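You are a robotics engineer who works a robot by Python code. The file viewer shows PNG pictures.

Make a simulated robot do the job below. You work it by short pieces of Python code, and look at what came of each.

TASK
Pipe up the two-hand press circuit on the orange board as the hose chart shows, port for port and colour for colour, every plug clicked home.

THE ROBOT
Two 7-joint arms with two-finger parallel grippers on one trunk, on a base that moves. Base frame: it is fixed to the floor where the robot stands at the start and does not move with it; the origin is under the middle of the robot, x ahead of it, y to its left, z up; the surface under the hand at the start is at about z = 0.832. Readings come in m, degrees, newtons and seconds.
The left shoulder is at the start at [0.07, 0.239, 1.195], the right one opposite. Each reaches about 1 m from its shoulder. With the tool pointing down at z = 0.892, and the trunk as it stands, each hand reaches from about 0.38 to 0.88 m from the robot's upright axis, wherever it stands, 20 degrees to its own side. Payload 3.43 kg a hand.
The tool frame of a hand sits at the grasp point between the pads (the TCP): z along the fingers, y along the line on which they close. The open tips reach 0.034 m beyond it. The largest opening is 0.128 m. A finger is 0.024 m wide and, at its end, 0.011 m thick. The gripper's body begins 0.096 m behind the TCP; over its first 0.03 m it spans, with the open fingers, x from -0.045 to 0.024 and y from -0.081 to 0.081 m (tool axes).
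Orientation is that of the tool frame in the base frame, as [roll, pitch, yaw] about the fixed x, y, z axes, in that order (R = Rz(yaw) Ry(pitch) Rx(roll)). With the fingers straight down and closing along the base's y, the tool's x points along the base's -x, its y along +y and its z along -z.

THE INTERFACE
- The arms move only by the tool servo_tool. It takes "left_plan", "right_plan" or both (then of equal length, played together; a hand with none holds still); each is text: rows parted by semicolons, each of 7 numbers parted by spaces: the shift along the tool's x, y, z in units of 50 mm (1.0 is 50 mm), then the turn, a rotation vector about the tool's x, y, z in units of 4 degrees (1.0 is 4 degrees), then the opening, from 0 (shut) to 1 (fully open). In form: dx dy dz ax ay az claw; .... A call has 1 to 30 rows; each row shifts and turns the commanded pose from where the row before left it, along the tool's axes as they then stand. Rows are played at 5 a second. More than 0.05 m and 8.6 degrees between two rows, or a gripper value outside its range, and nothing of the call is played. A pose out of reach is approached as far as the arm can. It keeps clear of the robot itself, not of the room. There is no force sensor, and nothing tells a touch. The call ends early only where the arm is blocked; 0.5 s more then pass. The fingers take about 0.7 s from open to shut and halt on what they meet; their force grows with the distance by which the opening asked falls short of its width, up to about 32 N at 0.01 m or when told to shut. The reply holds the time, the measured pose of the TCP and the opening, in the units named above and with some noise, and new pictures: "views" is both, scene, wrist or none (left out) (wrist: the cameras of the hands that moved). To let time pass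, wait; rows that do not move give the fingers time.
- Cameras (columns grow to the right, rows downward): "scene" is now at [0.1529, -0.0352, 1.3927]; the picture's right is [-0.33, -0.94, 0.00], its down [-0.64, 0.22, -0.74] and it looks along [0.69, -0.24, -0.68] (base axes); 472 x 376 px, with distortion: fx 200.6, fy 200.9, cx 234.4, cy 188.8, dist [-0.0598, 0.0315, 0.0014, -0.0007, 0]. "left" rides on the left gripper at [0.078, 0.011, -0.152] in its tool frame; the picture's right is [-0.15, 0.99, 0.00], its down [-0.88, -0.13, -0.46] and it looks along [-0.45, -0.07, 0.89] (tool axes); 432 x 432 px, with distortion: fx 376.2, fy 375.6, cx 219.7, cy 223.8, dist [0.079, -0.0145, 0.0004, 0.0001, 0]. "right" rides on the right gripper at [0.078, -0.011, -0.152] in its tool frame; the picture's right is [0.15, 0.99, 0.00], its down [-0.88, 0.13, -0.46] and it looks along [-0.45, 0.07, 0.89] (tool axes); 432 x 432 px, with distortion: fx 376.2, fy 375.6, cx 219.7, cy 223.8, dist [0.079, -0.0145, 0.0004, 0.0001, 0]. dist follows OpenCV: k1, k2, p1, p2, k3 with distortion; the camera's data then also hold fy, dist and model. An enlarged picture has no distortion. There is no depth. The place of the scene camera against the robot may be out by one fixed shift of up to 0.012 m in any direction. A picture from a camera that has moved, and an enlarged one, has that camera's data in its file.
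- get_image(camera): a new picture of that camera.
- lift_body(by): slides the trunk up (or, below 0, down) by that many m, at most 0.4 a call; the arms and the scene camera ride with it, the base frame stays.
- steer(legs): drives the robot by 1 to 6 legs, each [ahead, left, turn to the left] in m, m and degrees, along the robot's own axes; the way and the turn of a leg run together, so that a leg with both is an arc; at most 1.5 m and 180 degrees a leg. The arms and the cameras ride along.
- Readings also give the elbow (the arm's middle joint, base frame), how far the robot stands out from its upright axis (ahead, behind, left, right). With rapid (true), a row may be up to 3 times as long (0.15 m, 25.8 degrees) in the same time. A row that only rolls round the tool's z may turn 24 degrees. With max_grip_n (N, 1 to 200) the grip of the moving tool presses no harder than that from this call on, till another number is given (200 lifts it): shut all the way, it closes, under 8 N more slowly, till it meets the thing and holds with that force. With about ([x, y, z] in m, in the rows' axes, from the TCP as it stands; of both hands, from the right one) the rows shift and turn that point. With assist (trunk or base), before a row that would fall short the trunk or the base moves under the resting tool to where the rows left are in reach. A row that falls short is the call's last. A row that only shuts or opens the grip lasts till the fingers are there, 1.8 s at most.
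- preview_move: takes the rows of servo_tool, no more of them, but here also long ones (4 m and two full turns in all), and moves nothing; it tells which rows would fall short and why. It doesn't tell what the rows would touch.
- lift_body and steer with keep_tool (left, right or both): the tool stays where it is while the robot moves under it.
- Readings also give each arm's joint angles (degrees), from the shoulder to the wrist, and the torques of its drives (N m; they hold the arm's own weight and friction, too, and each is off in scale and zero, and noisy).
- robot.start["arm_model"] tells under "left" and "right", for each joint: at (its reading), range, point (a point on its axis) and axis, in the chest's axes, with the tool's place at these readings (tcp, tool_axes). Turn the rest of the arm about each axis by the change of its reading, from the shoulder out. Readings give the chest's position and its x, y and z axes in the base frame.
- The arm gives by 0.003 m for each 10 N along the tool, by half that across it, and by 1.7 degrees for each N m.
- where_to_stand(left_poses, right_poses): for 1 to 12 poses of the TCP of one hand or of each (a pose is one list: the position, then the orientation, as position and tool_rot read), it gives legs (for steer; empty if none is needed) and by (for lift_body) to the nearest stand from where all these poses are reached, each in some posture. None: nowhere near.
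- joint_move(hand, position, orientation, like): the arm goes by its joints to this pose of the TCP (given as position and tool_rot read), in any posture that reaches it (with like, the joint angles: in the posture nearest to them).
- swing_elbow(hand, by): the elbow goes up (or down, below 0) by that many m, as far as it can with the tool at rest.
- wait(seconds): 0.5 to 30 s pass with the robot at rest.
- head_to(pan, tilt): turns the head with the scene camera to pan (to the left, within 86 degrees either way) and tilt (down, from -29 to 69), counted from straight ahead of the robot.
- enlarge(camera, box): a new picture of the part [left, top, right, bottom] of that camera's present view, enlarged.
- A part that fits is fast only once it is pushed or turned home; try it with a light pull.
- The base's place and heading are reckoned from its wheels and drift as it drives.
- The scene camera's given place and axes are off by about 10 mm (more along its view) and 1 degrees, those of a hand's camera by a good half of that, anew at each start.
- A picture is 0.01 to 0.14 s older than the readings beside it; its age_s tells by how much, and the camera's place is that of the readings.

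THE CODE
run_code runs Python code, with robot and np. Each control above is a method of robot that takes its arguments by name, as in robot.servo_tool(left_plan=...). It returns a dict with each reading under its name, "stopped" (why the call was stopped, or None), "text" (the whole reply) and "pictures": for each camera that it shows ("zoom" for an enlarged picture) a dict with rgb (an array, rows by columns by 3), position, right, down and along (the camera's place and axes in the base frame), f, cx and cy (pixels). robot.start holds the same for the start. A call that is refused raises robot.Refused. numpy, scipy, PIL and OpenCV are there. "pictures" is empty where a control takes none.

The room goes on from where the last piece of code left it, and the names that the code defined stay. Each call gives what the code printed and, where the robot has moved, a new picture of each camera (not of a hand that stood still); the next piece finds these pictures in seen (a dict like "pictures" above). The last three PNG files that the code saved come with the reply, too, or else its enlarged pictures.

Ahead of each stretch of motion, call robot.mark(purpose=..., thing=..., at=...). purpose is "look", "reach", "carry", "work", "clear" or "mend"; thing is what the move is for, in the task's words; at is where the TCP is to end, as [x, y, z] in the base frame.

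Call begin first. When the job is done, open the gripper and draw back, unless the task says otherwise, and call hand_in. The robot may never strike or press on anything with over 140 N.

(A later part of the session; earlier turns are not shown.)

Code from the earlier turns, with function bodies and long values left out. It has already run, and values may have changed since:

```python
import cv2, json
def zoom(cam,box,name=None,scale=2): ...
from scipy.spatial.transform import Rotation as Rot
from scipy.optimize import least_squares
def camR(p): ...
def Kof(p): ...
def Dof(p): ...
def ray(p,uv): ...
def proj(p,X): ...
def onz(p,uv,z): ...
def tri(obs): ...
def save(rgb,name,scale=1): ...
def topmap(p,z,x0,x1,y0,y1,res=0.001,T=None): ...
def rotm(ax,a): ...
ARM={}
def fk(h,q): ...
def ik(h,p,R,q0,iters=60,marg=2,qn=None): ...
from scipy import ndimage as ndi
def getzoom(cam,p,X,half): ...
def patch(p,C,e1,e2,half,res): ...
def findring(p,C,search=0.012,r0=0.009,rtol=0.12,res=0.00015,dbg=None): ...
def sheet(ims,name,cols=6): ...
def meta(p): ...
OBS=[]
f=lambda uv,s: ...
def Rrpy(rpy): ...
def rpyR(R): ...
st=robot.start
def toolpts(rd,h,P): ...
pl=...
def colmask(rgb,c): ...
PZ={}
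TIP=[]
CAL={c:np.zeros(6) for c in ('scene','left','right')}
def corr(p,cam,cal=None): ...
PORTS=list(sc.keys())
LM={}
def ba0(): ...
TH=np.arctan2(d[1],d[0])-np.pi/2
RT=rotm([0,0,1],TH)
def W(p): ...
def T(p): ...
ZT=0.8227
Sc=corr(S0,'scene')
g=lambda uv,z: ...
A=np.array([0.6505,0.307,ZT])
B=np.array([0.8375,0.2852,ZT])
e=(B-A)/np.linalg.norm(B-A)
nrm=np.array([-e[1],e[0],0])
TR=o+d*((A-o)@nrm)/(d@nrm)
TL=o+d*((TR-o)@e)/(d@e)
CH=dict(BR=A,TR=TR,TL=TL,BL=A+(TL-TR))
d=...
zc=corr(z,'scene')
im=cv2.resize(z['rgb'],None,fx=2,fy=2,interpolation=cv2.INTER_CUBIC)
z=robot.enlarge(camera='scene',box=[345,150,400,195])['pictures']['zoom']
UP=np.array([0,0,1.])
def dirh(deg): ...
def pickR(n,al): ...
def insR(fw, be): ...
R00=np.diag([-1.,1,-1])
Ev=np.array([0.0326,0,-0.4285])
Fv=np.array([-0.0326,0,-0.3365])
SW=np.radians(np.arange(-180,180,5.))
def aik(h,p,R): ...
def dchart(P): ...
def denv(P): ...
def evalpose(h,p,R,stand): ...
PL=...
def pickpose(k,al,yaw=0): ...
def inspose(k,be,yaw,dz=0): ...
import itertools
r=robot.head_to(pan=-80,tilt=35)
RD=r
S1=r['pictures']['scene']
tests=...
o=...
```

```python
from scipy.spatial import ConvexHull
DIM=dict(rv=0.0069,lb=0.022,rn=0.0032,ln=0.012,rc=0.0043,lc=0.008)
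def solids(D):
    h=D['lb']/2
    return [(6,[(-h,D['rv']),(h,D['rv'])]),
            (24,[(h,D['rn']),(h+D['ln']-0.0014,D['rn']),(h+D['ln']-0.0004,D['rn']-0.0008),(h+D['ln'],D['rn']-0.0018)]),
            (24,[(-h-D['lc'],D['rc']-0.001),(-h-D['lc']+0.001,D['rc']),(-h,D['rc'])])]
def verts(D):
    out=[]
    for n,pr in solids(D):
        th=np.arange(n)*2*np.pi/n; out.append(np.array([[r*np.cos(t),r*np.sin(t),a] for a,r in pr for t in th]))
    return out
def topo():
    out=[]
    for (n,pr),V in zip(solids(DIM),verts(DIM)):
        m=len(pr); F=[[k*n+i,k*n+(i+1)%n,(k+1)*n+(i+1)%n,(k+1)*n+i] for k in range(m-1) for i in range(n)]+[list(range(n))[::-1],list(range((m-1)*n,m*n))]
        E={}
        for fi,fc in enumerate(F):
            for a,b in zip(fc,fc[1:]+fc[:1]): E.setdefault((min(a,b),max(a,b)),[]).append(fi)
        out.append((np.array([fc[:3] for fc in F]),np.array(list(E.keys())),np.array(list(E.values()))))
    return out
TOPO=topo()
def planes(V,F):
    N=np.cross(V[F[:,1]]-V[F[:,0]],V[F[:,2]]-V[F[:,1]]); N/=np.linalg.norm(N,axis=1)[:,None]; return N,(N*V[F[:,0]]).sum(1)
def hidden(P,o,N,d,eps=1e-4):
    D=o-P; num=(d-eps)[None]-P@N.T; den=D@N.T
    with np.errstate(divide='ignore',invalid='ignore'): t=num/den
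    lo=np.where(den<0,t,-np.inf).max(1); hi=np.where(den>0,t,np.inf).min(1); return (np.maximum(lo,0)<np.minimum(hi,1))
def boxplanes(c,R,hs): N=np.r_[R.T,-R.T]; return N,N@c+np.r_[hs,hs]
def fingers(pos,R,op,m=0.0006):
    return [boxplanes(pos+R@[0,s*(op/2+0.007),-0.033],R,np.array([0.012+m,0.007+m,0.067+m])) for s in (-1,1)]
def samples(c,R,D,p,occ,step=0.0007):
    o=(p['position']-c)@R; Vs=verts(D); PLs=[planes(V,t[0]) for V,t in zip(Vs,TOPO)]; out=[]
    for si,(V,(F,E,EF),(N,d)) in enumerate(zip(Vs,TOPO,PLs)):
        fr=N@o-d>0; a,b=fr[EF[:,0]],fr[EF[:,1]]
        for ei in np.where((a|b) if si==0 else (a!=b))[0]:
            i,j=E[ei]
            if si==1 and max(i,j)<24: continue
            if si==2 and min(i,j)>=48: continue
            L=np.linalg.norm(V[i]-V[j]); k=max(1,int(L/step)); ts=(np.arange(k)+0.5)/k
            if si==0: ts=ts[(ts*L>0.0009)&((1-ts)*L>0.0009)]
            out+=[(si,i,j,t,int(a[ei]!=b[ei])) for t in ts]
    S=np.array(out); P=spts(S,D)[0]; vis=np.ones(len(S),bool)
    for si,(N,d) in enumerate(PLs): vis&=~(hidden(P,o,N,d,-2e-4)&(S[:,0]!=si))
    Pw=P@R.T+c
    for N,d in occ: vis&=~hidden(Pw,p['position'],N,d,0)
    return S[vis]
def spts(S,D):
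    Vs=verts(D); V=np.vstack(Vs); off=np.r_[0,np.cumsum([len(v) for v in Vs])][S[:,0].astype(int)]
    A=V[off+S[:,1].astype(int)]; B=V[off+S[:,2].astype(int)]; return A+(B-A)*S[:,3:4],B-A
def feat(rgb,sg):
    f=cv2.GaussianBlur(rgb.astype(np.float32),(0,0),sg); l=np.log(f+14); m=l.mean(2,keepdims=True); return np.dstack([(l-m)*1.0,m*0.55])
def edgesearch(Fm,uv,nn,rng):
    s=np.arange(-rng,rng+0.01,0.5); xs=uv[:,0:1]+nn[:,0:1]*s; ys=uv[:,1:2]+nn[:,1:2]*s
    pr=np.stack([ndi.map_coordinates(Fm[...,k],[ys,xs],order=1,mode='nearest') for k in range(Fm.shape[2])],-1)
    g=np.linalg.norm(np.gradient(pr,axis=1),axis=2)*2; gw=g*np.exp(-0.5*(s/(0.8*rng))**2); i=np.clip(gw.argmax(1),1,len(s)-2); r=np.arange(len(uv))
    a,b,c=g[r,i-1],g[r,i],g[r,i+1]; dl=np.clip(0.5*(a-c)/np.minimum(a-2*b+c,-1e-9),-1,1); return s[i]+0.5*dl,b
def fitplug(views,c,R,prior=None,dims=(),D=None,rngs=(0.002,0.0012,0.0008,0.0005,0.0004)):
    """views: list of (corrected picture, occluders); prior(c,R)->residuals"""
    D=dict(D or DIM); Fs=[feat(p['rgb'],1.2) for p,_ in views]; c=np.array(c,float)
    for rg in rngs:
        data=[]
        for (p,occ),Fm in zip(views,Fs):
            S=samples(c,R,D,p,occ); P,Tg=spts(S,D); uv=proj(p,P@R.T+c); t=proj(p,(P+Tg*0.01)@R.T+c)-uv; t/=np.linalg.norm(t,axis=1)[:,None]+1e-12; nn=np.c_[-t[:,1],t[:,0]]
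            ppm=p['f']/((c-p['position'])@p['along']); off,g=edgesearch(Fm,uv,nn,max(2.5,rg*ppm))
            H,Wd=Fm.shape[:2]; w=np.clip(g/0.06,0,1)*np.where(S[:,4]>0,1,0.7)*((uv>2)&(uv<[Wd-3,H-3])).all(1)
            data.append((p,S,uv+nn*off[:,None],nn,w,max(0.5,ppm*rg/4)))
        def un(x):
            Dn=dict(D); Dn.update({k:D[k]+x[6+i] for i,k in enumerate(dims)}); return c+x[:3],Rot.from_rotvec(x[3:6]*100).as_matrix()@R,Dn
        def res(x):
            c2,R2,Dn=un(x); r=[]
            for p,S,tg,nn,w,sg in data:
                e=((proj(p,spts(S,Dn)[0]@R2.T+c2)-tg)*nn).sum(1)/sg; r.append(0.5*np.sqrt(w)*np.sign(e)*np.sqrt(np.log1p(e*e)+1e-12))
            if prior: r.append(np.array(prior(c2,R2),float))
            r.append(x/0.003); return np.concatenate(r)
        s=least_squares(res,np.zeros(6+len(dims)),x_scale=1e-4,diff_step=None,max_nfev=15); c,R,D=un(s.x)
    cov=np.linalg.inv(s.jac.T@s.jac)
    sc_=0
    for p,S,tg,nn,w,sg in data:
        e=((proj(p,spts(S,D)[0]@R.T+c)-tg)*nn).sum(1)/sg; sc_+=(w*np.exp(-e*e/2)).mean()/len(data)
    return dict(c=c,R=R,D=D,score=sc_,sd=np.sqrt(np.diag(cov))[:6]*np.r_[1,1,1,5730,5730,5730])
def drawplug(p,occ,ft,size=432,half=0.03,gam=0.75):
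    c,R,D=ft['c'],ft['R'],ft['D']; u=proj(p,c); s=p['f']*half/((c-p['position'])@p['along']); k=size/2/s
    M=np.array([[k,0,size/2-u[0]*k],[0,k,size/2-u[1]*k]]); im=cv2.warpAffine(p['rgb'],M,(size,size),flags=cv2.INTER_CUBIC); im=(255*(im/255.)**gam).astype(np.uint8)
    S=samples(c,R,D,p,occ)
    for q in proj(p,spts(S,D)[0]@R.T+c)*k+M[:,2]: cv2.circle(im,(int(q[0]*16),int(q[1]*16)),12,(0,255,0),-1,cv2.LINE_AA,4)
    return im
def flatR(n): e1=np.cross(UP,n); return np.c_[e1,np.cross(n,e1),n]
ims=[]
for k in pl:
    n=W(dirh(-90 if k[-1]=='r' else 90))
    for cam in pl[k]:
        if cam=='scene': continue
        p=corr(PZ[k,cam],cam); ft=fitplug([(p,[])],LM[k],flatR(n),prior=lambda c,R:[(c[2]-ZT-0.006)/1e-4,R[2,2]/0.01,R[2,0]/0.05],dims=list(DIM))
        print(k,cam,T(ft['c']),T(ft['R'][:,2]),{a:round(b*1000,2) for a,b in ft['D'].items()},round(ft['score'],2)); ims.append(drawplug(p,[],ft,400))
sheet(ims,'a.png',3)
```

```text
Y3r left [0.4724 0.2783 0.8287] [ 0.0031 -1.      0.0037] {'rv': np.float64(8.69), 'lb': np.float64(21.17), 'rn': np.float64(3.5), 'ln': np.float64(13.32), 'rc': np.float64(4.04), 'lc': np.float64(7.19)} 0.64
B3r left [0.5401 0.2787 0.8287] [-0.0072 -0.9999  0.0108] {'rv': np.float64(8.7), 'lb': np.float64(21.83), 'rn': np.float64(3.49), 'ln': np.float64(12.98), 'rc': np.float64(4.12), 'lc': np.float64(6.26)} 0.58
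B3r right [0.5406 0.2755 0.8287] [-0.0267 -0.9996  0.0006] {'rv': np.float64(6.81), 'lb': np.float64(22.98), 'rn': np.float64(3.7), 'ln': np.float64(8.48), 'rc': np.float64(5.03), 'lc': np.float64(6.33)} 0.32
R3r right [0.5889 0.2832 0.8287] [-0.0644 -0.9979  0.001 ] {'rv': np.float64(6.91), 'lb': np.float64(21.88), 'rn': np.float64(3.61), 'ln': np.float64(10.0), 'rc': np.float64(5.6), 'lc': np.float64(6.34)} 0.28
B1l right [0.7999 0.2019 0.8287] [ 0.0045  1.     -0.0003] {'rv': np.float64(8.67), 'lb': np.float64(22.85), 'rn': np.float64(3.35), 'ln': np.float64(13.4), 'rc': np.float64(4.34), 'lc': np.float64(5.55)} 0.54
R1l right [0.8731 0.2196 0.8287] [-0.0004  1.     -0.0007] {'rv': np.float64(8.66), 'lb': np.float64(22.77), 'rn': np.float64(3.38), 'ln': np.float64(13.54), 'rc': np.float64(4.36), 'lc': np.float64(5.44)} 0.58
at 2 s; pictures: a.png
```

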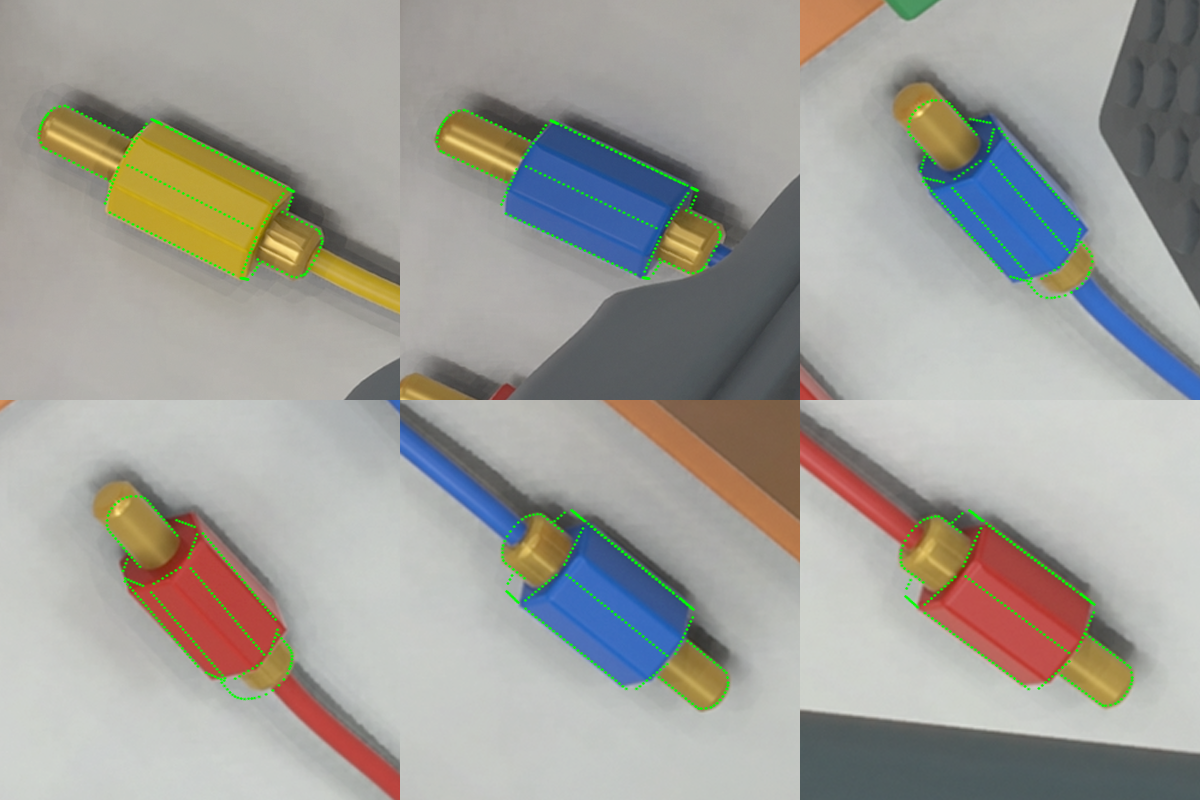

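```python
DIM=dict(rv=0.0078,lb=0.021,rn=0.0035,ln=0.0138,rc=0.0043,lc=0.007)
ims=[]
for k in pl:
    n=W(dirh(-90 if k[-1]=='r' else 90))
    for cam in pl[k]:
        if cam=='scene': continue
        p=corr(PZ[k,cam],cam); fts=[]
        for roll in (0,20,40):
            ft=fitplug([(p,[])],LM[k],flatR(n)@rotm([0,0,1],np.radians(roll)),prior=lambda c,R:[(c[2]-ZT-0.006)/1e-4,R[2,2]/0.01]); fts.append(ft)
        ft=max(fts,key=lambda f:f['score'])
        ft=fitplug([(p,[])],ft['c'],ft['R'],prior=lambda c,R:[(c[2]-ZT-0.006)/1e-4,R[2,2]/0.01],dims=list(DIM),rngs=(0.0012,0.0008,0.0005,0.0004))
        print(k,cam,T(ft['c']),T(ft['R'][:,2]),'roll %.1f'%np.degrees(np.arcsin(ft['R'][2,0])),[float(round(b*1000,2)) for a,b in ft['D'].items()],round(ft['score'],2)); ims.append(drawplug(p,[],ft,400))
sheet(ims,'a.png',3)
```

```text
Y3r left [0.4724 0.2783 0.8287] [ 0.0012 -1.      0.0054] roll 32.1 [7.67, 21.71, 3.49, 13.1, 4.09, 6.85] 0.61
B3r left [0.5402 0.2786 0.8287] [-0.0055 -1.      0.006 ] roll 31.9 [7.63, 21.76, 3.47, 12.96, 4.09, 6.39] 0.62
B3r right [0.5404 0.2752 0.8287] [-0.0176 -0.9998 -0.0036] roll 35.6 [7.62, 22.03, 3.57, 12.55, 3.6, 7.93] 0.47
R3r right [0.588  0.2827 0.8287] [-0.0208 -0.9998 -0.0064] roll 29.6 [7.83, 21.25, 3.48, 12.99, 4.09, 7.74] 0.6
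B1l right [0.8    0.203  0.8287] [ 0.0051  1.     -0.0014] roll 26.5 [7.62, 21.27, 3.33, 13.17, 4.46, 7.26] 0.63
R1l right [0.8732 0.2208 0.8287] [-0.0029  1.     -0.0016] roll 33.8 [7.84, 20.84, 3.35, 13.31, 4.52, 7.44] 0.67
at 2 s; pictures: a.png
```

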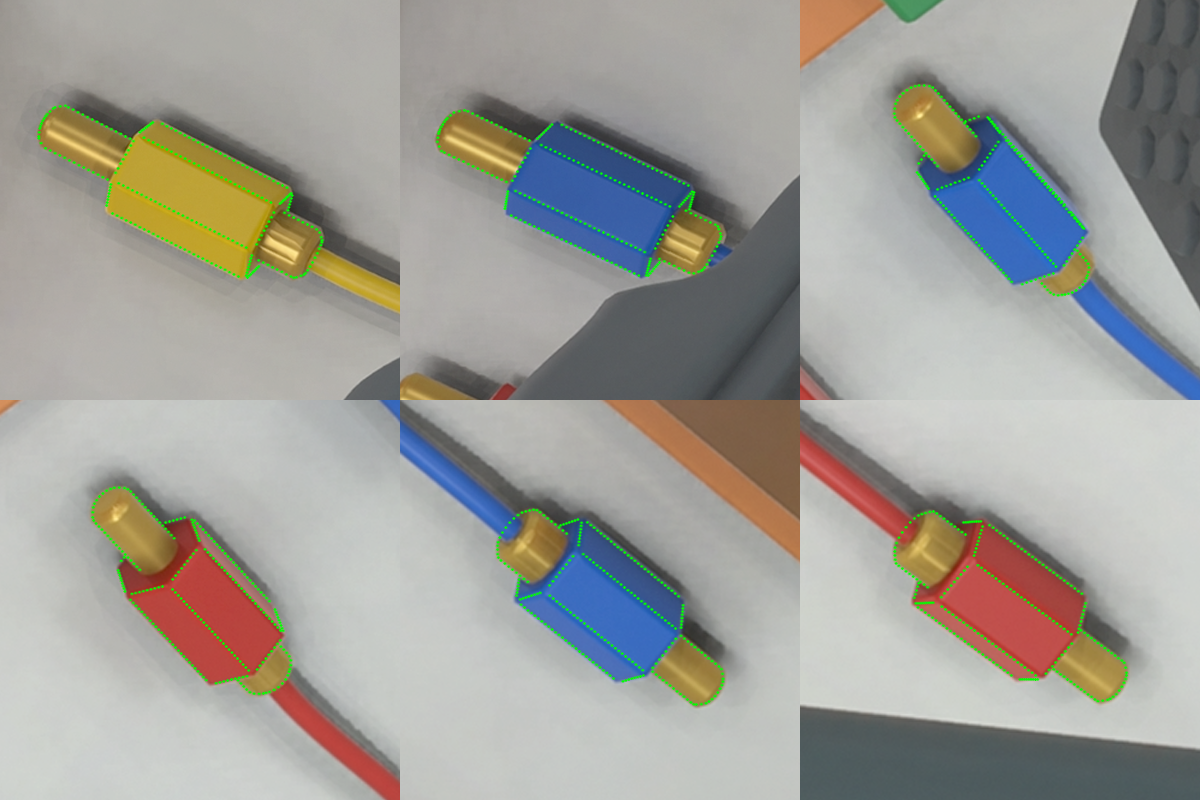

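```python
DIM=dict(rv=0.0077,lb=0.0215,rn=0.00348,ln=0.0131,rc=0.0042,lc=0.007)
LMt={n:T(LM[n]) for n in PORTS}
STN={0:np.array([TH,0,0])}; CUR=0
def setst(i):
    global RT,OFF,CUR
    CUR=i; RT=rotm([0,0,1],STN[i][0]); OFF=np.r_[STN[i][1:],0]
def W(p): return np.array(p,float)@RT.T+OFF
def T(p): return (np.array(p,float)-OFF)@RT
def Wv(p): return np.array(p,float)@RT.T
def Tv(p): return np.array(p,float)@RT
setst(0)
def stand_now():
    x,y,hd=RD['robot x, y, heading']; p=T([x,y,0]); return (p[0],p[1],hd-np.degrees(STN[CUR][0]),RD['chest position'][2])
def leg_to(u,v,hd):
    s=stand_now(); th=np.radians(hd-s[2]); d=rotm([0,0,1],-np.radians(s[2])-th/2)@[u-s[0],v-s[1],0]; d/=np.sinc(th/2/np.pi); return [round(d[0],4),round(d[1],4),round(hd-s[2],2)]
def pose(h): return T(RD[h+'_position']),RT.T@Rrpy(RD[h+'_tool_rot'])
def brief():
    print('t',RD['clock'],'stopped',RD['stopped'],'stand',np.round(stand_now(),3))
    for h in ('left','right'):
        p,R=pose(h); print(' ',h,p,'z',R[:,2].round(3),'op',RD[h+'_opening'],'q',np.round(RD[h+'_joint angles']).astype(int).tolist(),'elb',T(RD[h+'_elbow']).round(2))
print(leg_to(0.11,-0.08,-12))
robot.mark(purpose='reach',thing='red hose behind the board',at=W([0.875,-0.17,0.85]).round(3).tolist())
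RD=robot.head_to(pan=10,tilt=38)
RD=robot.lift_body(by=0.07)
RD=robot.steer(legs=[leg_to(0.11,-0.08,-12)]); brief(); print(RD['text'])
STN[1]=STN[0].copy(); setst(1)
```

```text
[np.float64(0.0888), np.float64(-0.1057), np.float64(-51.04)]
t 8.3 stopped None stand [  0.106  -0.08  -11.662   1.26 ]
  left [ 0.6287 -0.0917  1.1327] z [ 0.  0. -1.] op 0.1278 q [93, 29, -76, 114, -81, 103, -93] elb [0.64 0.24 1.29]
  right [ 0.4574 -0.4646  1.2194] z [ 0.001  0.003 -1.   ] op 0.1279 q [95, 58, -59, 128, -65, 115, -104] elb [ 0.3  -0.72  1.3 ]
clock: 8.3
left_position: [0.4289, -0.4687, 1.1327]
left_tool_rot: [180.0, 0.0, 129.1]
left_opening: 0.1278
left_joint angles: [93.1, 28.8, -76.2, 114.4, -81.1, 102.8, -93.0]
left_joint torques: [25.7, -0.29, 7.86, -1.13, -0.06, -0.17, -0.05]
left_elbow: [0.6462, -0.2193, 1.2905]
right_position: [0.0604, -0.6492, 1.2194]
right_tool_rot: [179.8, 0.0, 129.1]
right_opening: 0.1279
right_joint angles: [94.6, 58.2, -58.6, 127.8, -64.7, 115.4, -103.9]
right_joint torques: [17.64, 0.67, 6.8, -1.94, 0.17, 0.21, 0.17]
right_elbow: [-0.2255, -0.7471, 1.2958]
trunk travel left (down, up): [-0.742, 0.198]
robot x, y, heading: [0.0315, -0.1285, -50.9]
stands out: [0.564, 0.299, 0.491, 0.669]
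chest position: [0.0345, -0.1333, 1.2605]
chest axes: [[0.6303, -0.7763, -0.0035], [0.7763, 0.6304, 0.0002], [0.002, -0.0029, 1.0]]
head pan, tilt: [10.0, 38.1]
at 8 s; pictures: scene, right, left
```

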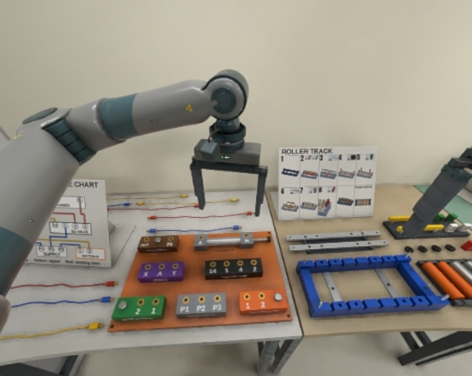

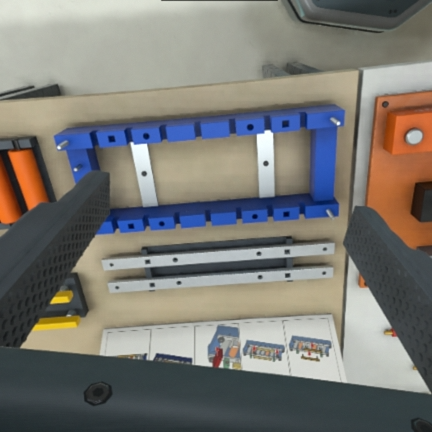

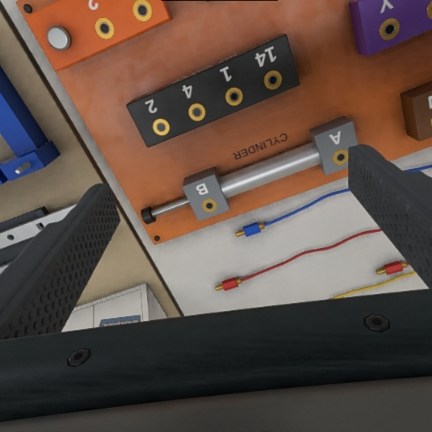

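```python
CAL['scene1']=CAL['scene'].copy(); SCN='scene1'; SNAP=0
for o in OBS: o['snap']=o['cam']
def ck(cam): return SCN if cam=='scene' else cam
def totab(p):
    q=dict(p); q['position']=T(p['position'])
    for k in ('right','down','along'): q[k]=Tv(p[k])
    return q
def cam_t(raw,cam): return totab(corr(raw,ck(cam)))
def full(cam):
    raw=robot.get_image(camera=cam)['pictures'][cam]; return cam_t(raw,cam)
def zoomat(cam,P,X,half):
    raw=getzoom(cam,P,X,half); z=cam_t(raw,cam); z['raw']=meta(raw); return z
RR=0.0092
def rings(cam,names=None,search=0.004,store=True,dbg=None,P=None,quiet=False):
    global SNAP
    SNAP+=1; P=P or full(cam); H,Wd=P['rgb'].shape[:2]; out={}
    for k in names or PORTS:
        if k in USED: continue
        X=LMt[k]; dep=(X-P['position'])@P['along']
        if dep<0.05 or dep/np.linalg.norm(X-P['position'])<0.6: continue
        uv=proj(P,X); m=P['f']*0.011/dep
        if not (m<uv[0]<Wd-m and m<uv[1]<H-m): continue
        z=zoomat(cam,P,X,max(36 if cam!='scene' else 32,P['f']*(0.014+search)/dep)); d=[]
        o=findring(z,X,search=search,r0=RR,rtol=0.05,dbg=d)
        good=o['score']>3.0 and o['inl']>0.7
        if good:
            o['z']=meta(z); out[k]=o
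            if dbg is not None: dbg+=d
            if store: OBS.append(dict(cam=ck(cam),p=z['raw'],name=k,uv=o['uv'],st=CUR,sig=0.6,snap=SNAP))
    if not quiet: print(cam,{k:(np.round((o['X']-LMt[k])[:2]*1000,1).tolist(),round(o['r']*1000,2)) for k,o in out.items()})
    return out
USED=set(); dbg=[]
a=rings('left',search=0.014,dbg=dbg); b=rings('scene',search=0.014,dbg=dbg)
sheet(dbg,'a.png',7)
```

```text
left {'Y': ([-1.3, 9.1], np.float64(9.24)), 'V14': ([1.7, 8.9], np.float64(9.21)), 'V1': ([2.8, 8.8], np.float64(9.15)), 'V4': ([3.9, 8.7], np.float64(9.12)), 'V2': ([5.1, 8.4], np.float64(9.11)), 'R2': ([5.1, 6.3], np.float64(9.01)), 'CA': ([1.1, 11.4], np.float64(9.21)), 'CB': ([5.4, 10.8], np.float64(9.2))}
scene {'OUT': ([-4.5, 14.5], np.float64(9.24)), 'IN': ([-2.6, 14.4], np.float64(9.24)), 'X': ([-4.0, 12.3], np.float64(9.25)), 'A': ([-3.0, 12.2], np.float64(9.29)), 'Y': ([-2.1, 12.2], np.float64(9.26)), 'L2': ([-4.0, 9.8], np.float64(9.2)), 'L1': ([-3.1, 9.9], np.float64(9.2)), 'P1': ([-1.4, 9.8], np.float64(9.05)), 'P2': ([-0.5, 9.7], np.float64(9.04)), 'P3': ([0.4, 9.6], np.float64(9.04)), 'V14': ([0.4, 11.8], np.float64(9.32)), 'V1': ([1.4, 11.5], np.float64(9.31)), 'V4': ([2.3, 11.4], np.float64(9.29)), 'V2': ([3.3, 11.3], np.float64(9.26)), 'R1': ([2.3, 9.5], np.float64(8.99)), 'R2': ([3.1, 9.3], np.float64(8.99)), 'CA': ([-0.2, 14.0], np.float64(9.24)), 'CB': ([3.5, 13.4], np.float64(9.27))}
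at 8 s; pictures: a.png
```

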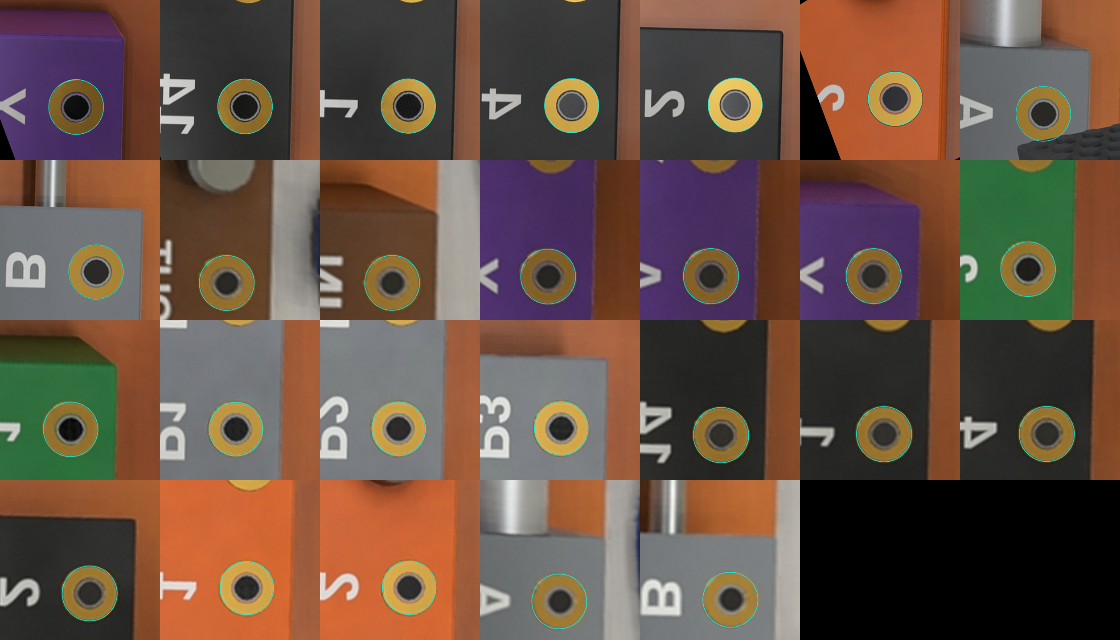

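```python
EX={n:T(LM[n]) for n in LM if n not in PORTS}; ZP=0.8642; ZA=0.8287; TIPP=np.array([0.0117,0.0008,0.0339])
def prep(p,uv):
    Rm=camR(p); U,_,Vt=np.linalg.svd(Rm); return np.array(p['position']),U@Vt,np.array([(uv[0]-p['cx'])/p['f'],(uv[1]-p['cy'])/p['f']]),p['f']
def ba(verbose=True):
    global ZP,ZA,TIPP
    cams=list(CAL); sts=[s for s in STN if s!=0]; snaps=sorted({str(o['snap']) for o in OBS}|{'left','right','scene'}); names=PORTS+list(EX)
    PR=[prep(o['p'],o['uv']) for o in OBS]+[prep(t['p'],t['uv']) for t in TIP]
    Pc=np.array([a[0] for a in PR]);Rc=np.array([a[1] for a in PR]);U=np.array([a[2] for a in PR]);Fc=np.array([a[3] for a in PR])
    ci=np.array([cams.index(o['cam']) for o in OBS+TIP]); si=np.array([snaps.index(str(o['snap'])) for o in OBS]); ti=np.array([([0]+sts).index(o['st']) for o in OBS]); li=np.array([names.index(o['name']) for o in OBS])
    sig=np.array([o['sig'] for o in OBS]+[3]*len(TIP)); no=len(OBS)
    tp=np.array([t['pos'] for t in TIP]);tR=np.array([t['R'] for t in TIP]);tsx=np.array([t['sx'] for t in TIP]);tsy=np.array([t['sy'] for t in TIP]);top=np.array([t['op'] for t in TIP])
    parts=[np.concatenate([CAL[c] for c in cams]),np.concatenate([STN[s] for s in sts]),np.zeros(6*len(snaps)),np.concatenate([(LMt[n] if n in LMt else EX[n])[:2] for n in names]),np.r_[ZP,ZA,TIPP]]
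    cut=np.cumsum([len(a) for a in parts])[:-1]; x0=np.concatenate(parts); isport=np.array([n in PORTS for n in names])
    def res(x):
        cal,sn,sp,L,g=np.split(x,cut); cal=cal.reshape(-1,6); sn=np.vstack([STN[0],sn.reshape(-1,3)]); sp=sp.reshape(-1,6); L=np.c_[L.reshape(-1,2),np.where(isport,g[0],g[1])]
        s=sn[ti]; X=L[li]; c,sn_=np.cos(s[:,0]),np.sin(s[:,0]); Xw=np.c_[c*X[:,0]-sn_*X[:,1]+s[:,1],sn_*X[:,0]+c*X[:,1]+s[:,2],X[:,2]]
        Xt=tp+np.einsum('nij,nj->ni',tR,np.c_[tsx*g[2],tsy*(top/2+g[3]),np.full(len(TIP),g[4])])
        Y=np.einsum('nij,nj->ni',Rc,np.r_[Xw,Xt]-Pc); k=cal[ci].copy(); k[:no]+=sp[si]
        Y=Rot.from_rotvec(k[:,:3]).inv().apply(Y-k[:,3:]); e=(Y[:,:2]/Y[:,2:]-U)*(Fc/sig)[:,None]
        r=[e.ravel(),(sp/np.r_[[np.radians(0.05)]*3,[0.00025]*3]).ravel(),[(g[2]-0.012)/0.0005,g[3]/0.0005,(g[4]-0.034)/0.0005]]
        for i,cn in enumerate(cams):
            if cn.startswith('scene') and cn!='scene': r.append((cal[i]-cal[0])/np.r_[[np.radians(0.1)]*3,[0.005]*3])
            else: r.append(cal[i]/np.r_[[np.radians(1 if cn=='scene' else 0.6)]*3,[0.012 if cn=='scene' else 0.006]*3])
        r.append((x-x0)/0.1); return np.concatenate(r)
    s=least_squares(res,x0,loss='soft_l1',x_scale=0.001,max_nfev=40); cal,sn,sp,L,g=np.split(s.x,cut); sd=np.split(np.sqrt(np.diag(np.linalg.inv(s.jac.T@s.jac))),cut)
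    for i,c in enumerate(cams): CAL[c]=cal[6*i:6*i+6]
    for i,k in enumerate(sts): STN[k]=sn[3*i:3*i+3]
    ZP,ZA=g[:2]; TIPP=g[2:]
    for i,n in enumerate(names): (LMt if n in PORTS else EX)[n]=np.r_[L[2*i:2*i+2],ZP if n in PORTS else ZA]
    setst(CUR); e=res(s.x)[:2*no]
    if verbose:
        for i,c in enumerate(cams): print(c,np.degrees(CAL[c][:3]).round(2),(CAL[c][3:]*1000).round(1),'sd',np.degrees(sd[0][6*i:6*i+3]).round(2),(sd[0][6*i+3:6*i+6]*1000).round(1))
        print('stn',np.degrees(STN[CUR][0]),STN[CUR][1:],'g',g,'sd',sd[4]*1000,'rms',np.sqrt((e**2).mean()),'max',abs(e).max(),'snap max',np.degrees(abs(sp.reshape(-1,6)[:,:3]).max()),abs(sp.reshape(-1,6)[:,3:]).max())
ba()
print({k:v[:2].round(4).tolist() for k,v in LMt.items()})
def tableplug(cam,X,n,P=None,occ=[],zfix=True,search=0.008,col=None):
    P=P or full(cam); dep=(X-P['position'])@P['along']; z=zoomat(cam,P,X,max(36 if cam!='scene' else 32,P['f']*(0.026+search)/dep))
    X=np.array(X,float)
    if col:
        mk=colmask(z['rgb'],col).astype(np.uint8); k=max(3,int(z['f']*0.006/dep)); mk=cv2.morphologyEx(mk,cv2.MORPH_CLOSE,np.ones((3,3))); mk=cv2.morphologyEx(mk,cv2.MORPH_OPEN,cv2.getStructuringElement(cv2.MORPH_ELLIPSE,(k,k)))
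        nn,lab,stt,cen=cv2.connectedComponentsWithStats(mk)
        if nn>1: X=onz(z,cen[1+np.argmin(np.linalg.norm(cen[1:]-proj(z,X),axis=1))],X[2])
    z0=X[2]; pr=lambda c,R:[(c[2]-z0)/(1e-4 if zfix else 0.01),R[2,2]/0.01]
    fts=[fitplug([(z,occ)],X+dd*n,flatR(n)@rotm([0,0,1],np.radians(30)),prior=pr) for dd in (-0.0015,0,0.0015)]
    ft=max(fts,key=lambda f:f['score']); ft['z']=z; ft['im']=drawplug(z,occ,ft,300); return ft
ims=[]; FT={}
for k,cam in (('R1r','left'),('B1r','left'),('R2r','left'),('R1r','scene'),('B1r','scene'),('R2r','scene'),('Y1r','scene'),('Y2r','scene')):
    ft=tableplug(cam,np.r_[PL[k],ZA],dirh(-90),col=k[0],search=0.015); FT[k,cam]=ft; ims.append(ft['im']); print(k,cam,ft['c'],ft['R'][:,2],round(ft['score'],2))
sheet(ims,'a.png',4)
```

```text
scene [-0.15  0.07  0.2 ] [-0.6 13.4  8.2] sd [0.12 0.13 0.06] [1.3 1.  0.9]
left [-0.25 -0.43  0.35] [-3.9  4.9 -6.2] sd [0.24 0.18 0.11] [0.7 0.9 1.1]
right [ 0.74 -0.9   0.28] [-4.7 -6.1 -0.8] sd [0.16 0.17 0.1 ] [0.7 0.6 1.1]
scene1 [-0.14  0.04  0.14] [ 2.3 13.2  9. ] sd [0.13 0.14 0.09] [1.7 1.5 1.6]
stn -37.97935311671533 [-0.0027 -0.0025] g [0.8636 0.8273 0.0117 0.0008 0.034 ] sd [1.5045 1.8522 0.1259 0.3131 0.498 ] rms 0.2038039749937432 max 0.8019791516971352 snap max 0.05858139856684805 8.035994526282443e-05
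{'OUT': [0.7306, 0.1967], 'IN': [0.7306, 0.1086], 'X': [0.6203, 0.1614], 'A': [0.6203, 0.1174], 'Y': [0.6204, 0.0733], 'L2': [0.5132, 0.1523], 'L1': [0.5132, 0.1103], 'P1': [0.5133, 0.0262], 'P2': [0.5133, -0.0178], 'P3': [0.5134, -0.0619], 'V14': [0.6204, -0.0468], 'V1': [0.6204, -0.0908], 'V4': [0.6205, -0.1349], 'V2': [0.6205, -0.1789], 'R1': [0.5133, -0.146], 'R2': [0.5134, -0.188], 'CA': [0.7304, 0.0004], 'CB': [0.7306, -0.1658]}
R1r left [ 0.8779 -0.1941  0.8273] [-0.0041 -1.      0.0072] 0.6
B1r left [ 0.8015 -0.1318  0.8273] [-0.0105 -0.9999  0.0073] 0.62
R2r left [0.9373 0.0371 0.8273] [ 0.0022 -1.     -0.0087] 0.6
R1r scene [ 0.8773 -0.1945  0.8273] [ 0.0041 -1.      0.0049] 0.63
B1r scene [ 0.8009 -0.1319  0.8273] [-0.0002 -1.      0.002 ] 0.64
R2r scene [0.9375 0.0369 0.8273] [-0.0199 -0.9998  0.0016] 0.42
Y1r scene [ 0.9683 -0.1334  0.8273] [-0.0122 -0.9999  0.0021] 0.64
Y2r scene [1.0095 0.1071 0.8273] [ 0.0135 -0.9999  0.0006] 0.55
at 8 s; pictures: a.png
```

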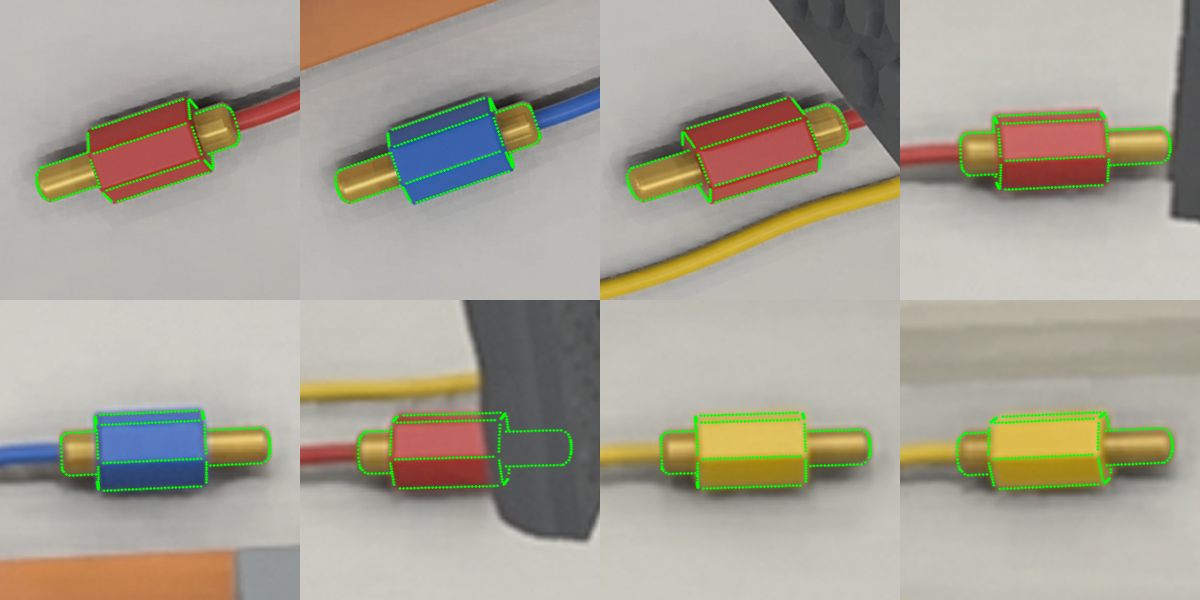

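```python
def addplug(name,cam,ft):
    global SNAP
    if name not in EX: EX[name]=ft['c'].copy()
    OBS.append(dict(cam=ck(cam),p=ft['z']['raw'],name=name,uv=proj(ft['z'],ft['c']),st=CUR,sig=1.2,snap=ft.get('snap',SNAP)))
for k in ('R1r','B1r'):
    FT[k,'left']['snap']=1; FT[k,'scene']['snap']=2; addplug(k,'left',FT[k,'left']); addplug(k,'scene',FT[k,'scene'])
for o in OBS:
    if o['name'] in pl: o['sig']=8
GRIP={'left':1.0,'right':1.0}
def slerp(R0,R1,t): return Rot.from_rotvec(t*Rot.from_matrix(R1@R0.T).as_rotvec()).as_matrix()@R0
def ang(R0,R1): return np.degrees(Rot.from_matrix(R1@R0.T).magnitude())
def traj(h,wps,v=0.16,w=36,smooth=0.6,start=None):
    """wps: list of (p,R,grip[,seconds]); None keeps the value. Returns poses at 5 Hz."""
    p,R=start or pose(h); g=GRIP[h]; ts=[0];Ps=[p];Rs=[R];Gs=[g]
    for wp in wps:
        p1=Ps[-1] if wp[0] is None else np.array(wp[0],float); R1=Rs[-1] if wp[1] is None else wp[1]; g1=Gs[-1] if wp[2] is None else wp[2]
        d=max(np.linalg.norm(p1-Ps[-1])/v,ang(Rs[-1],R1)/w,wp[3] if len(wp)>3 else 0,0.02)
        ts.append(ts[-1]+d);Ps.append(p1);Rs.append(R1);Gs.append(g1)
    dt=0.02; n=int(np.ceil((ts[-1]+smooth)/0.2-1e-6)); sc=(n*0.2-smooth)/ts[-1]; ts=np.array(ts)*sc
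    from scipy.spatial.transform import Slerp
    sl=Slerp(ts,Rot.from_matrix(np.array(Rs))); Ps=np.array(Ps); out=[]
    for k in range(1,n+1):
        t=np.clip(k*0.2-np.arange(0,smooth+1e-9,dt),0,ts[-1])
        out.append((np.array([np.interp(t,ts,Ps[:,i]).mean() for i in range(3)]),sl(t).mean().as_matrix(),float(np.interp(t,ts,Gs).mean())))
    return out
def rows(start,tr):
    p,R=start; out=[]
    for p1,R1,g in tr:
        d=R.T@(p1-p)/0.05; a=np.degrees(Rot.from_matrix(R.T@R1).as_rotvec())/4
        out.append(' '.join('%.4f'%x for x in np.r_[d,a,np.clip(g,0,1)])); p,R=p1,R1
    return out
def simq(h,tr):
    s=stand_now(); C=rotm([0,0,1],np.radians(s[2])); c=np.array([s[0],s[1],s[3]]); q=np.array(RD[h+'_joint angles']); cl=[];oks=[]
    for p,R,g in tr:
        q,ok=ik(h,(p-c)@C,C.T@R,q); x,Rx,P,_=fk(h,q); P=P@C.T+c; t=np.linspace(0,1,8)[:,None]
        cl.append(min((denv(P[3]*(1-t)+P[5]*t)-0.062).min(),(denv(P[3]*(1-t)+P[1]*t)-0.075).min())); oks.append(ok)
    print('  sim',h,'ok',all(oks),'clear %.3f'%min(cl),'end q',q.round().astype(int).tolist(),'elbow',P[3].round(2))
CMD={}
def start_of(h): return CMD.get(h) or pose(h)
def go(left=None,right=None,dry=False,views='none',show=True,**kw):
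    global RD
    tr={h:t for h,t in (('left',left),('right',right)) if t}; n=max(len(t) for t in tr.values())
    for h in tr: tr[h]=tr[h]+[tr[h][-1]]*(n-len(tr[h]))
    rw={h:rows(start_of(h),tr[h]) for h in tr}
    if dry:
        for h in tr: simq(h,tr[h])
        k=int(np.ceil(n/30)); idx=sorted(set(list(range(k-1,n,k))+[n-1]))[-30:]
        print('  preview',n,'rows:',robot.preview_move(**{h+'_plan':';'.join(rows(start_of(h),[tr[h][i] for i in idx])) for h in tr})['text']); return
    k=int(np.ceil(n/30)); m=int(np.ceil(n/k))
    for i in range(0,n,m):
        RD=robot.servo_tool(**{h+'_plan':';'.join(rw[h][i:i+m]) for h in tr},views=views,**kw)
        for h in tr: j=min(i+m,n)-1; CMD[h]=tr[h][j][:2]; GRIP[h]=tr[h][j][2]
        if RD['stopped']: print('STOPPED',RD['stopped']); print(RD['text'][:600]); CMD.clear(); break
    if show:
        for h in tr:
            p,R=pose(h); print(' ',h,'at',p,'err mm',((p-tr[h][-1][0])*1000).round(1),'deg',np.degrees(Rot.from_matrix(R@tr[h][-1][1].T).as_rotvec()).round(2),'op',RD[h+'_opening'],'q',np.round(RD[h+'_joint angles']).astype(int).tolist(),'elb',T(RD[h+'_elbow']).round(2))
    return RD['stopped']
def mv(h,wps,**kw): return traj(h,wps,start=start_of(h),**kw)
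def mark(purpose,thing,p): robot.mark(purpose=purpose,thing=thing,at=W(p).round(3).tolist())
def gpick(al,h=0.006):
    a=np.radians(al); d=np.array([-np.cos(a),0,np.sin(a)]); u=np.array([-np.sin(a),0,-np.cos(a)]); s=max(0.024*np.cos(a)+0.0015-0.01075,0.002)
    return np.array([0.012,0,0.034])+h*u+s*d
AL=48; c=FT['R1r','left']['c']; Rp=pickR(dirh(-90),AL); pg=c-Rp@gpick(AL); print(pg,gpick(AL))
tl=mv('left',[(pg+[0,0.012,0.04],Rp,0.25)])
go(left=tl,dry=True)
```

```text
[ 0.8779 -0.1701  0.853 ] [0.003 0.    0.035]
  sim left ok False clear 0.100 end q [93, 18, -144, 59, -162, -38, -107] elbow [0.65 0.16 1.26]
  preview 16 rows: left hand would fall short: row 11, 12, 13, 14, 15 (row 11: joint 7 at its end (1 is at the shoulder); short by 0.022 m and 6.0 degrees; another posture of the arm reaches the last pose; with assist the robot looks for a place from which the rows are in reach)
at 8 s; pictures: scene
```

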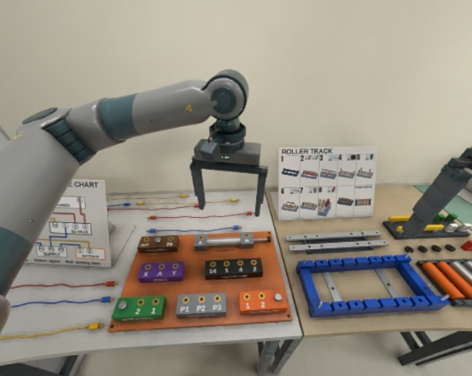

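```python
def fam(h,p,R,stand=None,every=2,sign=1):
    stand=stand or stand_now(); C=rotm([0,0,1],np.radians(stand[2])); c=np.array([stand[0],stand[1],stand[3]])
    s=aik(h,(p-c)@C,C.T@R); s=s[(s[:,1]<100)&(s[:,5]*sign>0)]
    for r in s[::every]: print('   ',r[:7].round().astype(int).tolist(),(r[7:10]@C.T+c).round(2))
print('pick'); fam('left',pg,Rp)
print('pick neg'); fam('left',pg,Rp,sign=-1,every=3)
print('OUT'); fam('left',*inspose('OUT',42,-30),every=3)
print('high'); fam('left',np.array([0.75,-0.02,1.37]),Rp,every=3)
print('CA'); fam('right',*inspose('CA',42,25),every=3)
```

```text
pick
    [89, -12, 146, 53, 99, 70, 50] [ 0.62 -0.02  1.22]
    [86, -15, 137, 53, 108, 75, 51] [ 0.61 -0.04  1.21]
    [83, -18, 126, 53, 116, 79, 53] [ 0.6  -0.05  1.19]
    [80, -20, 116, 53, 124, 84, 55] [ 0.59 -0.06  1.17]
    [76, -21, 106, 53, 133, 88, 59] [ 0.58 -0.07  1.15]
    [71, -22, 95, 53, 141, 91, 62] [ 0.57 -0.07  1.13]
    [67, -22, 84, 53, 150, 94, 66] [ 0.56 -0.07  1.1 ]
    [63, -21, 73, 53, 159, 96, 71] [ 0.56 -0.06  1.08]
    [50, -12, 33, 53, -164, 97, 90] [ 0.54 -0.    1.01]
    [48, -8, 23, 53, -154, 95, 95] [0.54 0.02 1.  ]
    [47, -5, 14, 53, -145, 92, 99] [0.54 0.04 0.99]
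    [46, -1, 5, 53, -137, 89, 103] [0.55 0.06 0.99]
    [46, 3, -5, 53, -128, 86, 107] [0.55 0.09 0.99]
    [47, 7, -14, 53, -120, 81, 109] [0.56 0.11 0.99]
    [48, 11, -23, 53, -112, 77, 112] [0.56 0.13 1.  ]
    [50, 14, -33, 53, -103, 72, 113] [0.57 0.15 1.01]
    [53, 18, -43, 53, -95, 67, 114] [0.58 0.17 1.03]
    [56, 20, -53, 53, -86, 62, 114] [0.59 0.18 1.05]
    [59, 22, -63, 53, -77, 57, 113] [0.6  0.19 1.07]
    [63, 24, -74, 53, -67, 53, 111] [0.61 0.2  1.09]
    [68, 24, -85, 53, -57, 48, 108] [0.62 0.2  1.11]
    [72, 24, -96, 53, -45, 44, 104] [0.63 0.2  1.13]
    [76, 24, -107, 53, -32, 41, 98] [0.63 0.19 1.15]
    [80, 22, -118, 53, -18, 39, 91] [0.64 0.18 1.18]
    [84, 20, -128, 53, -3, 38, 84] [0.65 0.17 1.19]
    [87, 17, -138, 53, 11, 39, 76] [0.65 0.15 1.21]
pick neg
    [89, -12, 146, 53, -81, -70, -130] [ 0.62 -0.02  1.22]
    [85, -17, 132, 53, -68, -77, -128] [ 0.6  -0.05  1.2 ]
    [80, -20, 116, 53, -56, -84, -125] [ 0.59 -0.06  1.17]
    [74, -22, 100, 53, -43, -89, -120] [ 0.57 -0.07  1.14]
    [67, -22, 84, 53, -30, -94, -114] [ 0.56 -0.07  1.1 ]
    [61, -20, 68, 53, -16, -97, -107] [ 0.55 -0.06  1.07]
    [56, -18, 52, 53, -2, -98, -99] [ 0.54 -0.04  1.04]
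    [51, -13, 38, 53, 12, -97, -92] [ 0.54 -0.01  1.02]
    [48, -8, 23, 53, 26, -95, -85] [0.54 0.02 1.  ]
    [47, -3, 9, 53, 39, -91, -79] [0.54 0.05 0.99]
    [46, 3, -5, 53, 52, -86, -73] [0.55 0.09 0.99]
    [48, 9, -19, 53, 64, -79, -69] [0.56 0.12 1.  ]
    [50, 14, -33, 53, 77, -72, -67] [0.57 0.15 1.01]
    [54, 19, -48, 53, 89, -65, -66] [0.59 0.18 1.04]
    [59, 22, -63, 53, 103, -57, -67] [0.6  0.19 1.07]
    [65, 24, -80, 53, 118, -50, -70] [0.62 0.2  1.1 ]
    [72, 24, -96, 53, 135, -44, -76] [0.63 0.2  1.13]
    [78, 23, -112, 53, 155, -40, -85] [0.64 0.19 1.17]
OUT
    [107, 6, 147, 123, 133, 71, -163] [0.64 0.11 1.36]
    [100, -3, 137, 123, 135, 81, -153] [0.64 0.05 1.31]
    [92, -11, 127, 123, 139, 91, -143] [ 0.63 -0.01  1.25]
    [82, -17, 115, 123, 145, 100, -131] [ 0.6  -0.04  1.18]
    [70, -20, 102, 123, 152, 108, -119] [ 0.57 -0.06  1.11]
    [58, -21, 88, 123, 162, 113, -105] [ 0.53 -0.06  1.04]
    [16, 0, 40, 123, -154, 109, -43] [0.37 0.13 0.86]
    [9, 9, 31, 123, -146, 102, -30] [0.34 0.2  0.85]
    [4, 20, 22, 123, -140, 94, -19] [0.31 0.28 0.86]
    [0, 31, 15, 123, -136, 84, -8] [0.3  0.35 0.9 ]
    [-3, 42, 7, 123, -133, 74, 2] [0.3  0.42 0.94]
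    [-3, 54, -2, 123, -133, 63, 12] [0.32 0.47 1.  ]
    [0, 65, -15, 123, -134, 53, 24] [0.34 0.51 1.07]
    [16, 76, -39, 123, -139, 43, 38] [0.37 0.53 1.15]
    [70, 80, -102, 123, -149, 35, 57] [0.41 0.52 1.22]
high
    [149, -10, 144, 90, 70, 95, 59] [0.45 0.03 1.61]
    [142, -17, 130, 90, 79, 106, 56] [ 0.47 -0.02  1.58]
    [80, 29, -17, 90, -84, 113, 164] [0.64 0.25 1.22]
    [84, 38, -31, 90, -75, 101, 162] [0.62 0.3  1.25]
    [92, 45, -48, 90, -66, 90, 158] [0.6  0.35 1.29]
    [104, 50, -68, 90, -56, 80, 152] [0.57 0.38 1.34]
    [118, 51, -91, 90, -44, 71, 145] [0.54 0.39 1.4 ]
    [133, 49, -114, 90, -31, 64, 135] [0.51 0.39 1.45]
    [144, 44, -134, 90, -16, 59, 123] [0.49 0.37 1.51]
CA
    [108, -20, -145, 99, -154, 36, 134] [ 0.53 -0.25  1.36]
    [102, -12, -136, 99, -149, 42, 117] [ 0.54 -0.31  1.32]
    [94, -5, -126, 99, -146, 49, 102] [ 0.54 -0.36  1.27]
    [85, 0, -115, 99, -146, 56, 89] [ 0.54 -0.39  1.21]
    [76, 3, -104, 99, -148, 63, 76] [ 0.52 -0.41  1.15]
    [66, 4, -92, 99, -152, 69, 64] [ 0.5  -0.41  1.08]
    [56, 4, -80, 99, -156, 75, 52] [ 0.46 -0.4   1.02]
    [46, 1, -69, 99, -162, 79, 40] [ 0.43 -0.37  0.97]
at 8 s; pictures: none, as the robot has not moved
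```

```python
def chest():
    s=stand_now(); return rotm([0,0,1],np.radians(s[2])),np.array([s[0],s[1],s[3]])
def bestq(h,p,R,ez=None,near=None):
    C,c=chest(); s=aik(h,(p-c)@C,C.T@R); sg=1 if h=='left' else -1; s=s[(s[:,1]<100)&(s[:,5]>0)&(sg*s[:,8]>0.2)]
    cost=abs(s[:,9]+c[2]-ez) if ez else abs(s[:,:7]-near).sum(1); return s[np.argmin(cost),:7]
def jpath(h,p1,R1,q1,g1,n=8,lift=0.0):
    C,c=chest(); q0=np.array(RD[h+'_joint angles']); p0,R0=start_of(h); g0=GRIP[h]; out=[]
    F=lambda q:(lambda x:(C@x[0]+c,C@x[1]))(fk(h,q)); a0,A0=F(q0); a1,A1=F(q1)
    e0=Rot.from_matrix(R0@A0.T).as_rotvec(); e1=Rot.from_matrix(R1@A1.T).as_rotvec()
    for t in np.linspace(0,1,n+1)[1:]:
        a,A=F(q0+(q1-q0)*t); out.append((p0+(p1-p0)*t+UP*lift*np.sin(np.pi*t),Rot.from_rotvec(e0*(1-t)+e1*t).as_matrix()@A,g0+(g1-g0)*t))
    return out
ph=pg+[0,0.012,0.04]
ql=bestq('left',ph,Rp,ez=1.17); wl=jpath('left',ph,Rp,ql,0.25,lift=0.04)
Rr=insR(dirh(25),42); pr=np.array([0.62,-0.15,1.0]); qr=bestq('right',pr,Rr,ez=1.15); wr=jpath('right',pr,Rr,qr,0.3,lift=0.02)
print(ql,qr)
for w_ in wl: print(w_[0],w_[1][:,2].round(2),w_[1][:,0].round(2))
for w_ in wr: print(w_[0],w_[1][:,2].round(2),w_[1][:,0].round(2))
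tl=mv('left',wl,w=41); tr_=mv('right',wr,w=41); print(len(tl),len(tr_))
go(left=tl,right=tr_,dry=True)
```

```text
[  77.892    27.4446 -102.3629   58.8832  -40.1197   42.763   105.5178] [  74.6937   23.973   -89.1434  130.6683 -143.3049   79.3582   70.0837]
[ 0.6584 -0.1089  1.118 ] [-0.17 -0.08 -0.98] [-0.93 -0.3   0.19]
[ 0.6898 -0.116   1.101 ] [-0.3  -0.18 -0.94] [-0.58 -0.74  0.33]
[ 0.7211 -0.123   1.0798] [-0.39 -0.3  -0.87] [-0.02 -0.94  0.33]
[ 0.7525 -0.13    1.0528] [-0.41 -0.43 -0.81] [ 0.54 -0.82  0.16]
[ 0.7838 -0.137   1.0198] [-0.38 -0.55 -0.75] [ 0.89 -0.43 -0.14]
[ 0.8152 -0.144   0.9812] [-0.29 -0.65 -0.7 ] [ 0.89  0.08 -0.45]
[ 0.8465 -0.1511  0.9382] [-0.16 -0.72 -0.68] [ 0.55  0.51 -0.67]
[ 0.8779 -0.1581  0.893 ] [ 0.   -0.74 -0.67] [-0.    0.67 -0.74]
[ 0.4692 -0.4308  1.1996] [ 0.07 -0.02 -1.  ] [-0.83  0.56 -0.07]
[ 0.4908 -0.3907  1.1787] [ 0.15 -0.03 -0.99] [-0.58  0.81 -0.11]
[ 0.5123 -0.3506  1.1556] [ 0.24 -0.03 -0.97] [-0.28  0.96 -0.1 ]
[ 0.5339 -0.3105  1.1297] [ 0.33 -0.01 -0.94] [ 0.02  1.   -0.  ]
[ 0.5554 -0.2704  1.1008] [ 0.42  0.03 -0.91] [0.28 0.95 0.16]
[ 0.5769 -0.2302  1.069 ] [ 0.49  0.09 -0.86] [0.47 0.8  0.36]
[ 0.5985 -0.1901  1.0351] [ 0.56  0.18 -0.81] [0.6  0.59 0.54]
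[ 0.62 -0.15  1.  ] [ 0.61  0.28 -0.74] [0.67 0.31 0.67]
37 22
  sim left ok True clear 0.092 end q [75, 28, -95, 59, -48, 45, 109] elbow [0.63 0.22 1.15]
  sim right ok True clear 0.152 end q [65, 23, -79, 131, -145, 85, 61] elbow [ 0.45 -0.54  1.1 ]
  preview 37 rows: every row is in reach
at 8 s; pictures: scene
```

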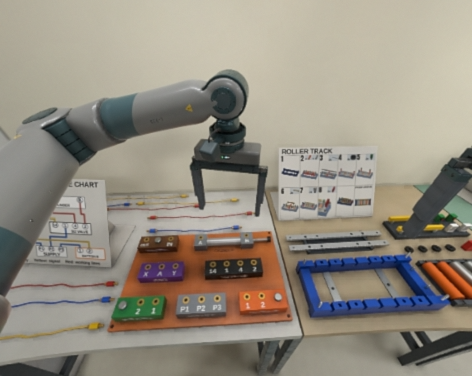

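```python
tl=mv('left',wl,w=53); tr_=mv('right',wr,w=33); print(len(tl),len(tr_))
mark('reach','red hose plug',pg)
go(left=tl,right=tr_,rapid=True); brief()
dbg=[]; a=rings('left',dbg=dbg); sl=SNAP
ft=tableplug('left',EX['R1r'],dirh(-90),col='R'); print(ft['c'],ft['R'][:,2],ft['score']); ft['snap']=sl; F1=ft
ft2=tableplug('left',EX['B1r'],dirh(-90),col='B'); print(ft2['c'],ft2['score']); ft2['snap']=sl
b=rings('right',dbg=dbg)
sheet([ft['im'],ft2['im']],'a.png',2)
```

```text
30 27
  left at [ 0.8757 -0.1569  0.8921] err mm [-2.2  1.2 -0.9] deg [-0.3   0.2  -0.04] op 0.0317 q [79, 29, -105, 63, -38, 40, 106] elb [0.64 0.23 1.18]
  right at [ 0.6189 -0.1493  0.9974] err mm [-1.1  0.7 -2.6] deg [-0.18  0.03 -0.15] op 0.0388 q [69, 24, -84, 132, -145, 84, 67] elb [ 0.46 -0.55  1.12]
t 15.8 stopped None stand [  0.104  -0.078 -12.921   1.263]
  left [ 0.8757 -0.1569  0.8921] z [-0.003 -0.747 -0.665] op 0.0317 q [79, 29, -105, 63, -38, 40, 106] elb [0.64 0.23 1.18]
  right [ 0.6189 -0.1493  0.9974] z [ 0.607  0.279 -0.744] op 0.0388 q [69, 24, -84, 132, -145, 84, 67] elb [ 0.46 -0.55  1.12]
left {}
[ 0.8774 -0.1954  0.8273] [ 0.0137 -0.9998 -0.0128] 0.5077519217199434
[ 0.8007 -0.1329  0.8273] 0.5820910189902521
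right {'IN': ([-2.7, 4.0], np.float64(9.12)), 'P3': ([-2.7, 4.5], np.float64(9.19)), 'V14': ([-2.5, 4.3], np.float64(9.14)), 'V4': ([-2.5, 4.3], np.float64(9.12)), 'V2': ([-2.5, 4.3], np.float64(9.11)), 'CA': ([-2.6, 4.0], np.float64(9.29)), 'CB': ([-2.8, 4.2], np.float64(9.2))}
at 16 s; pictures: scene, right, left, a.png
```

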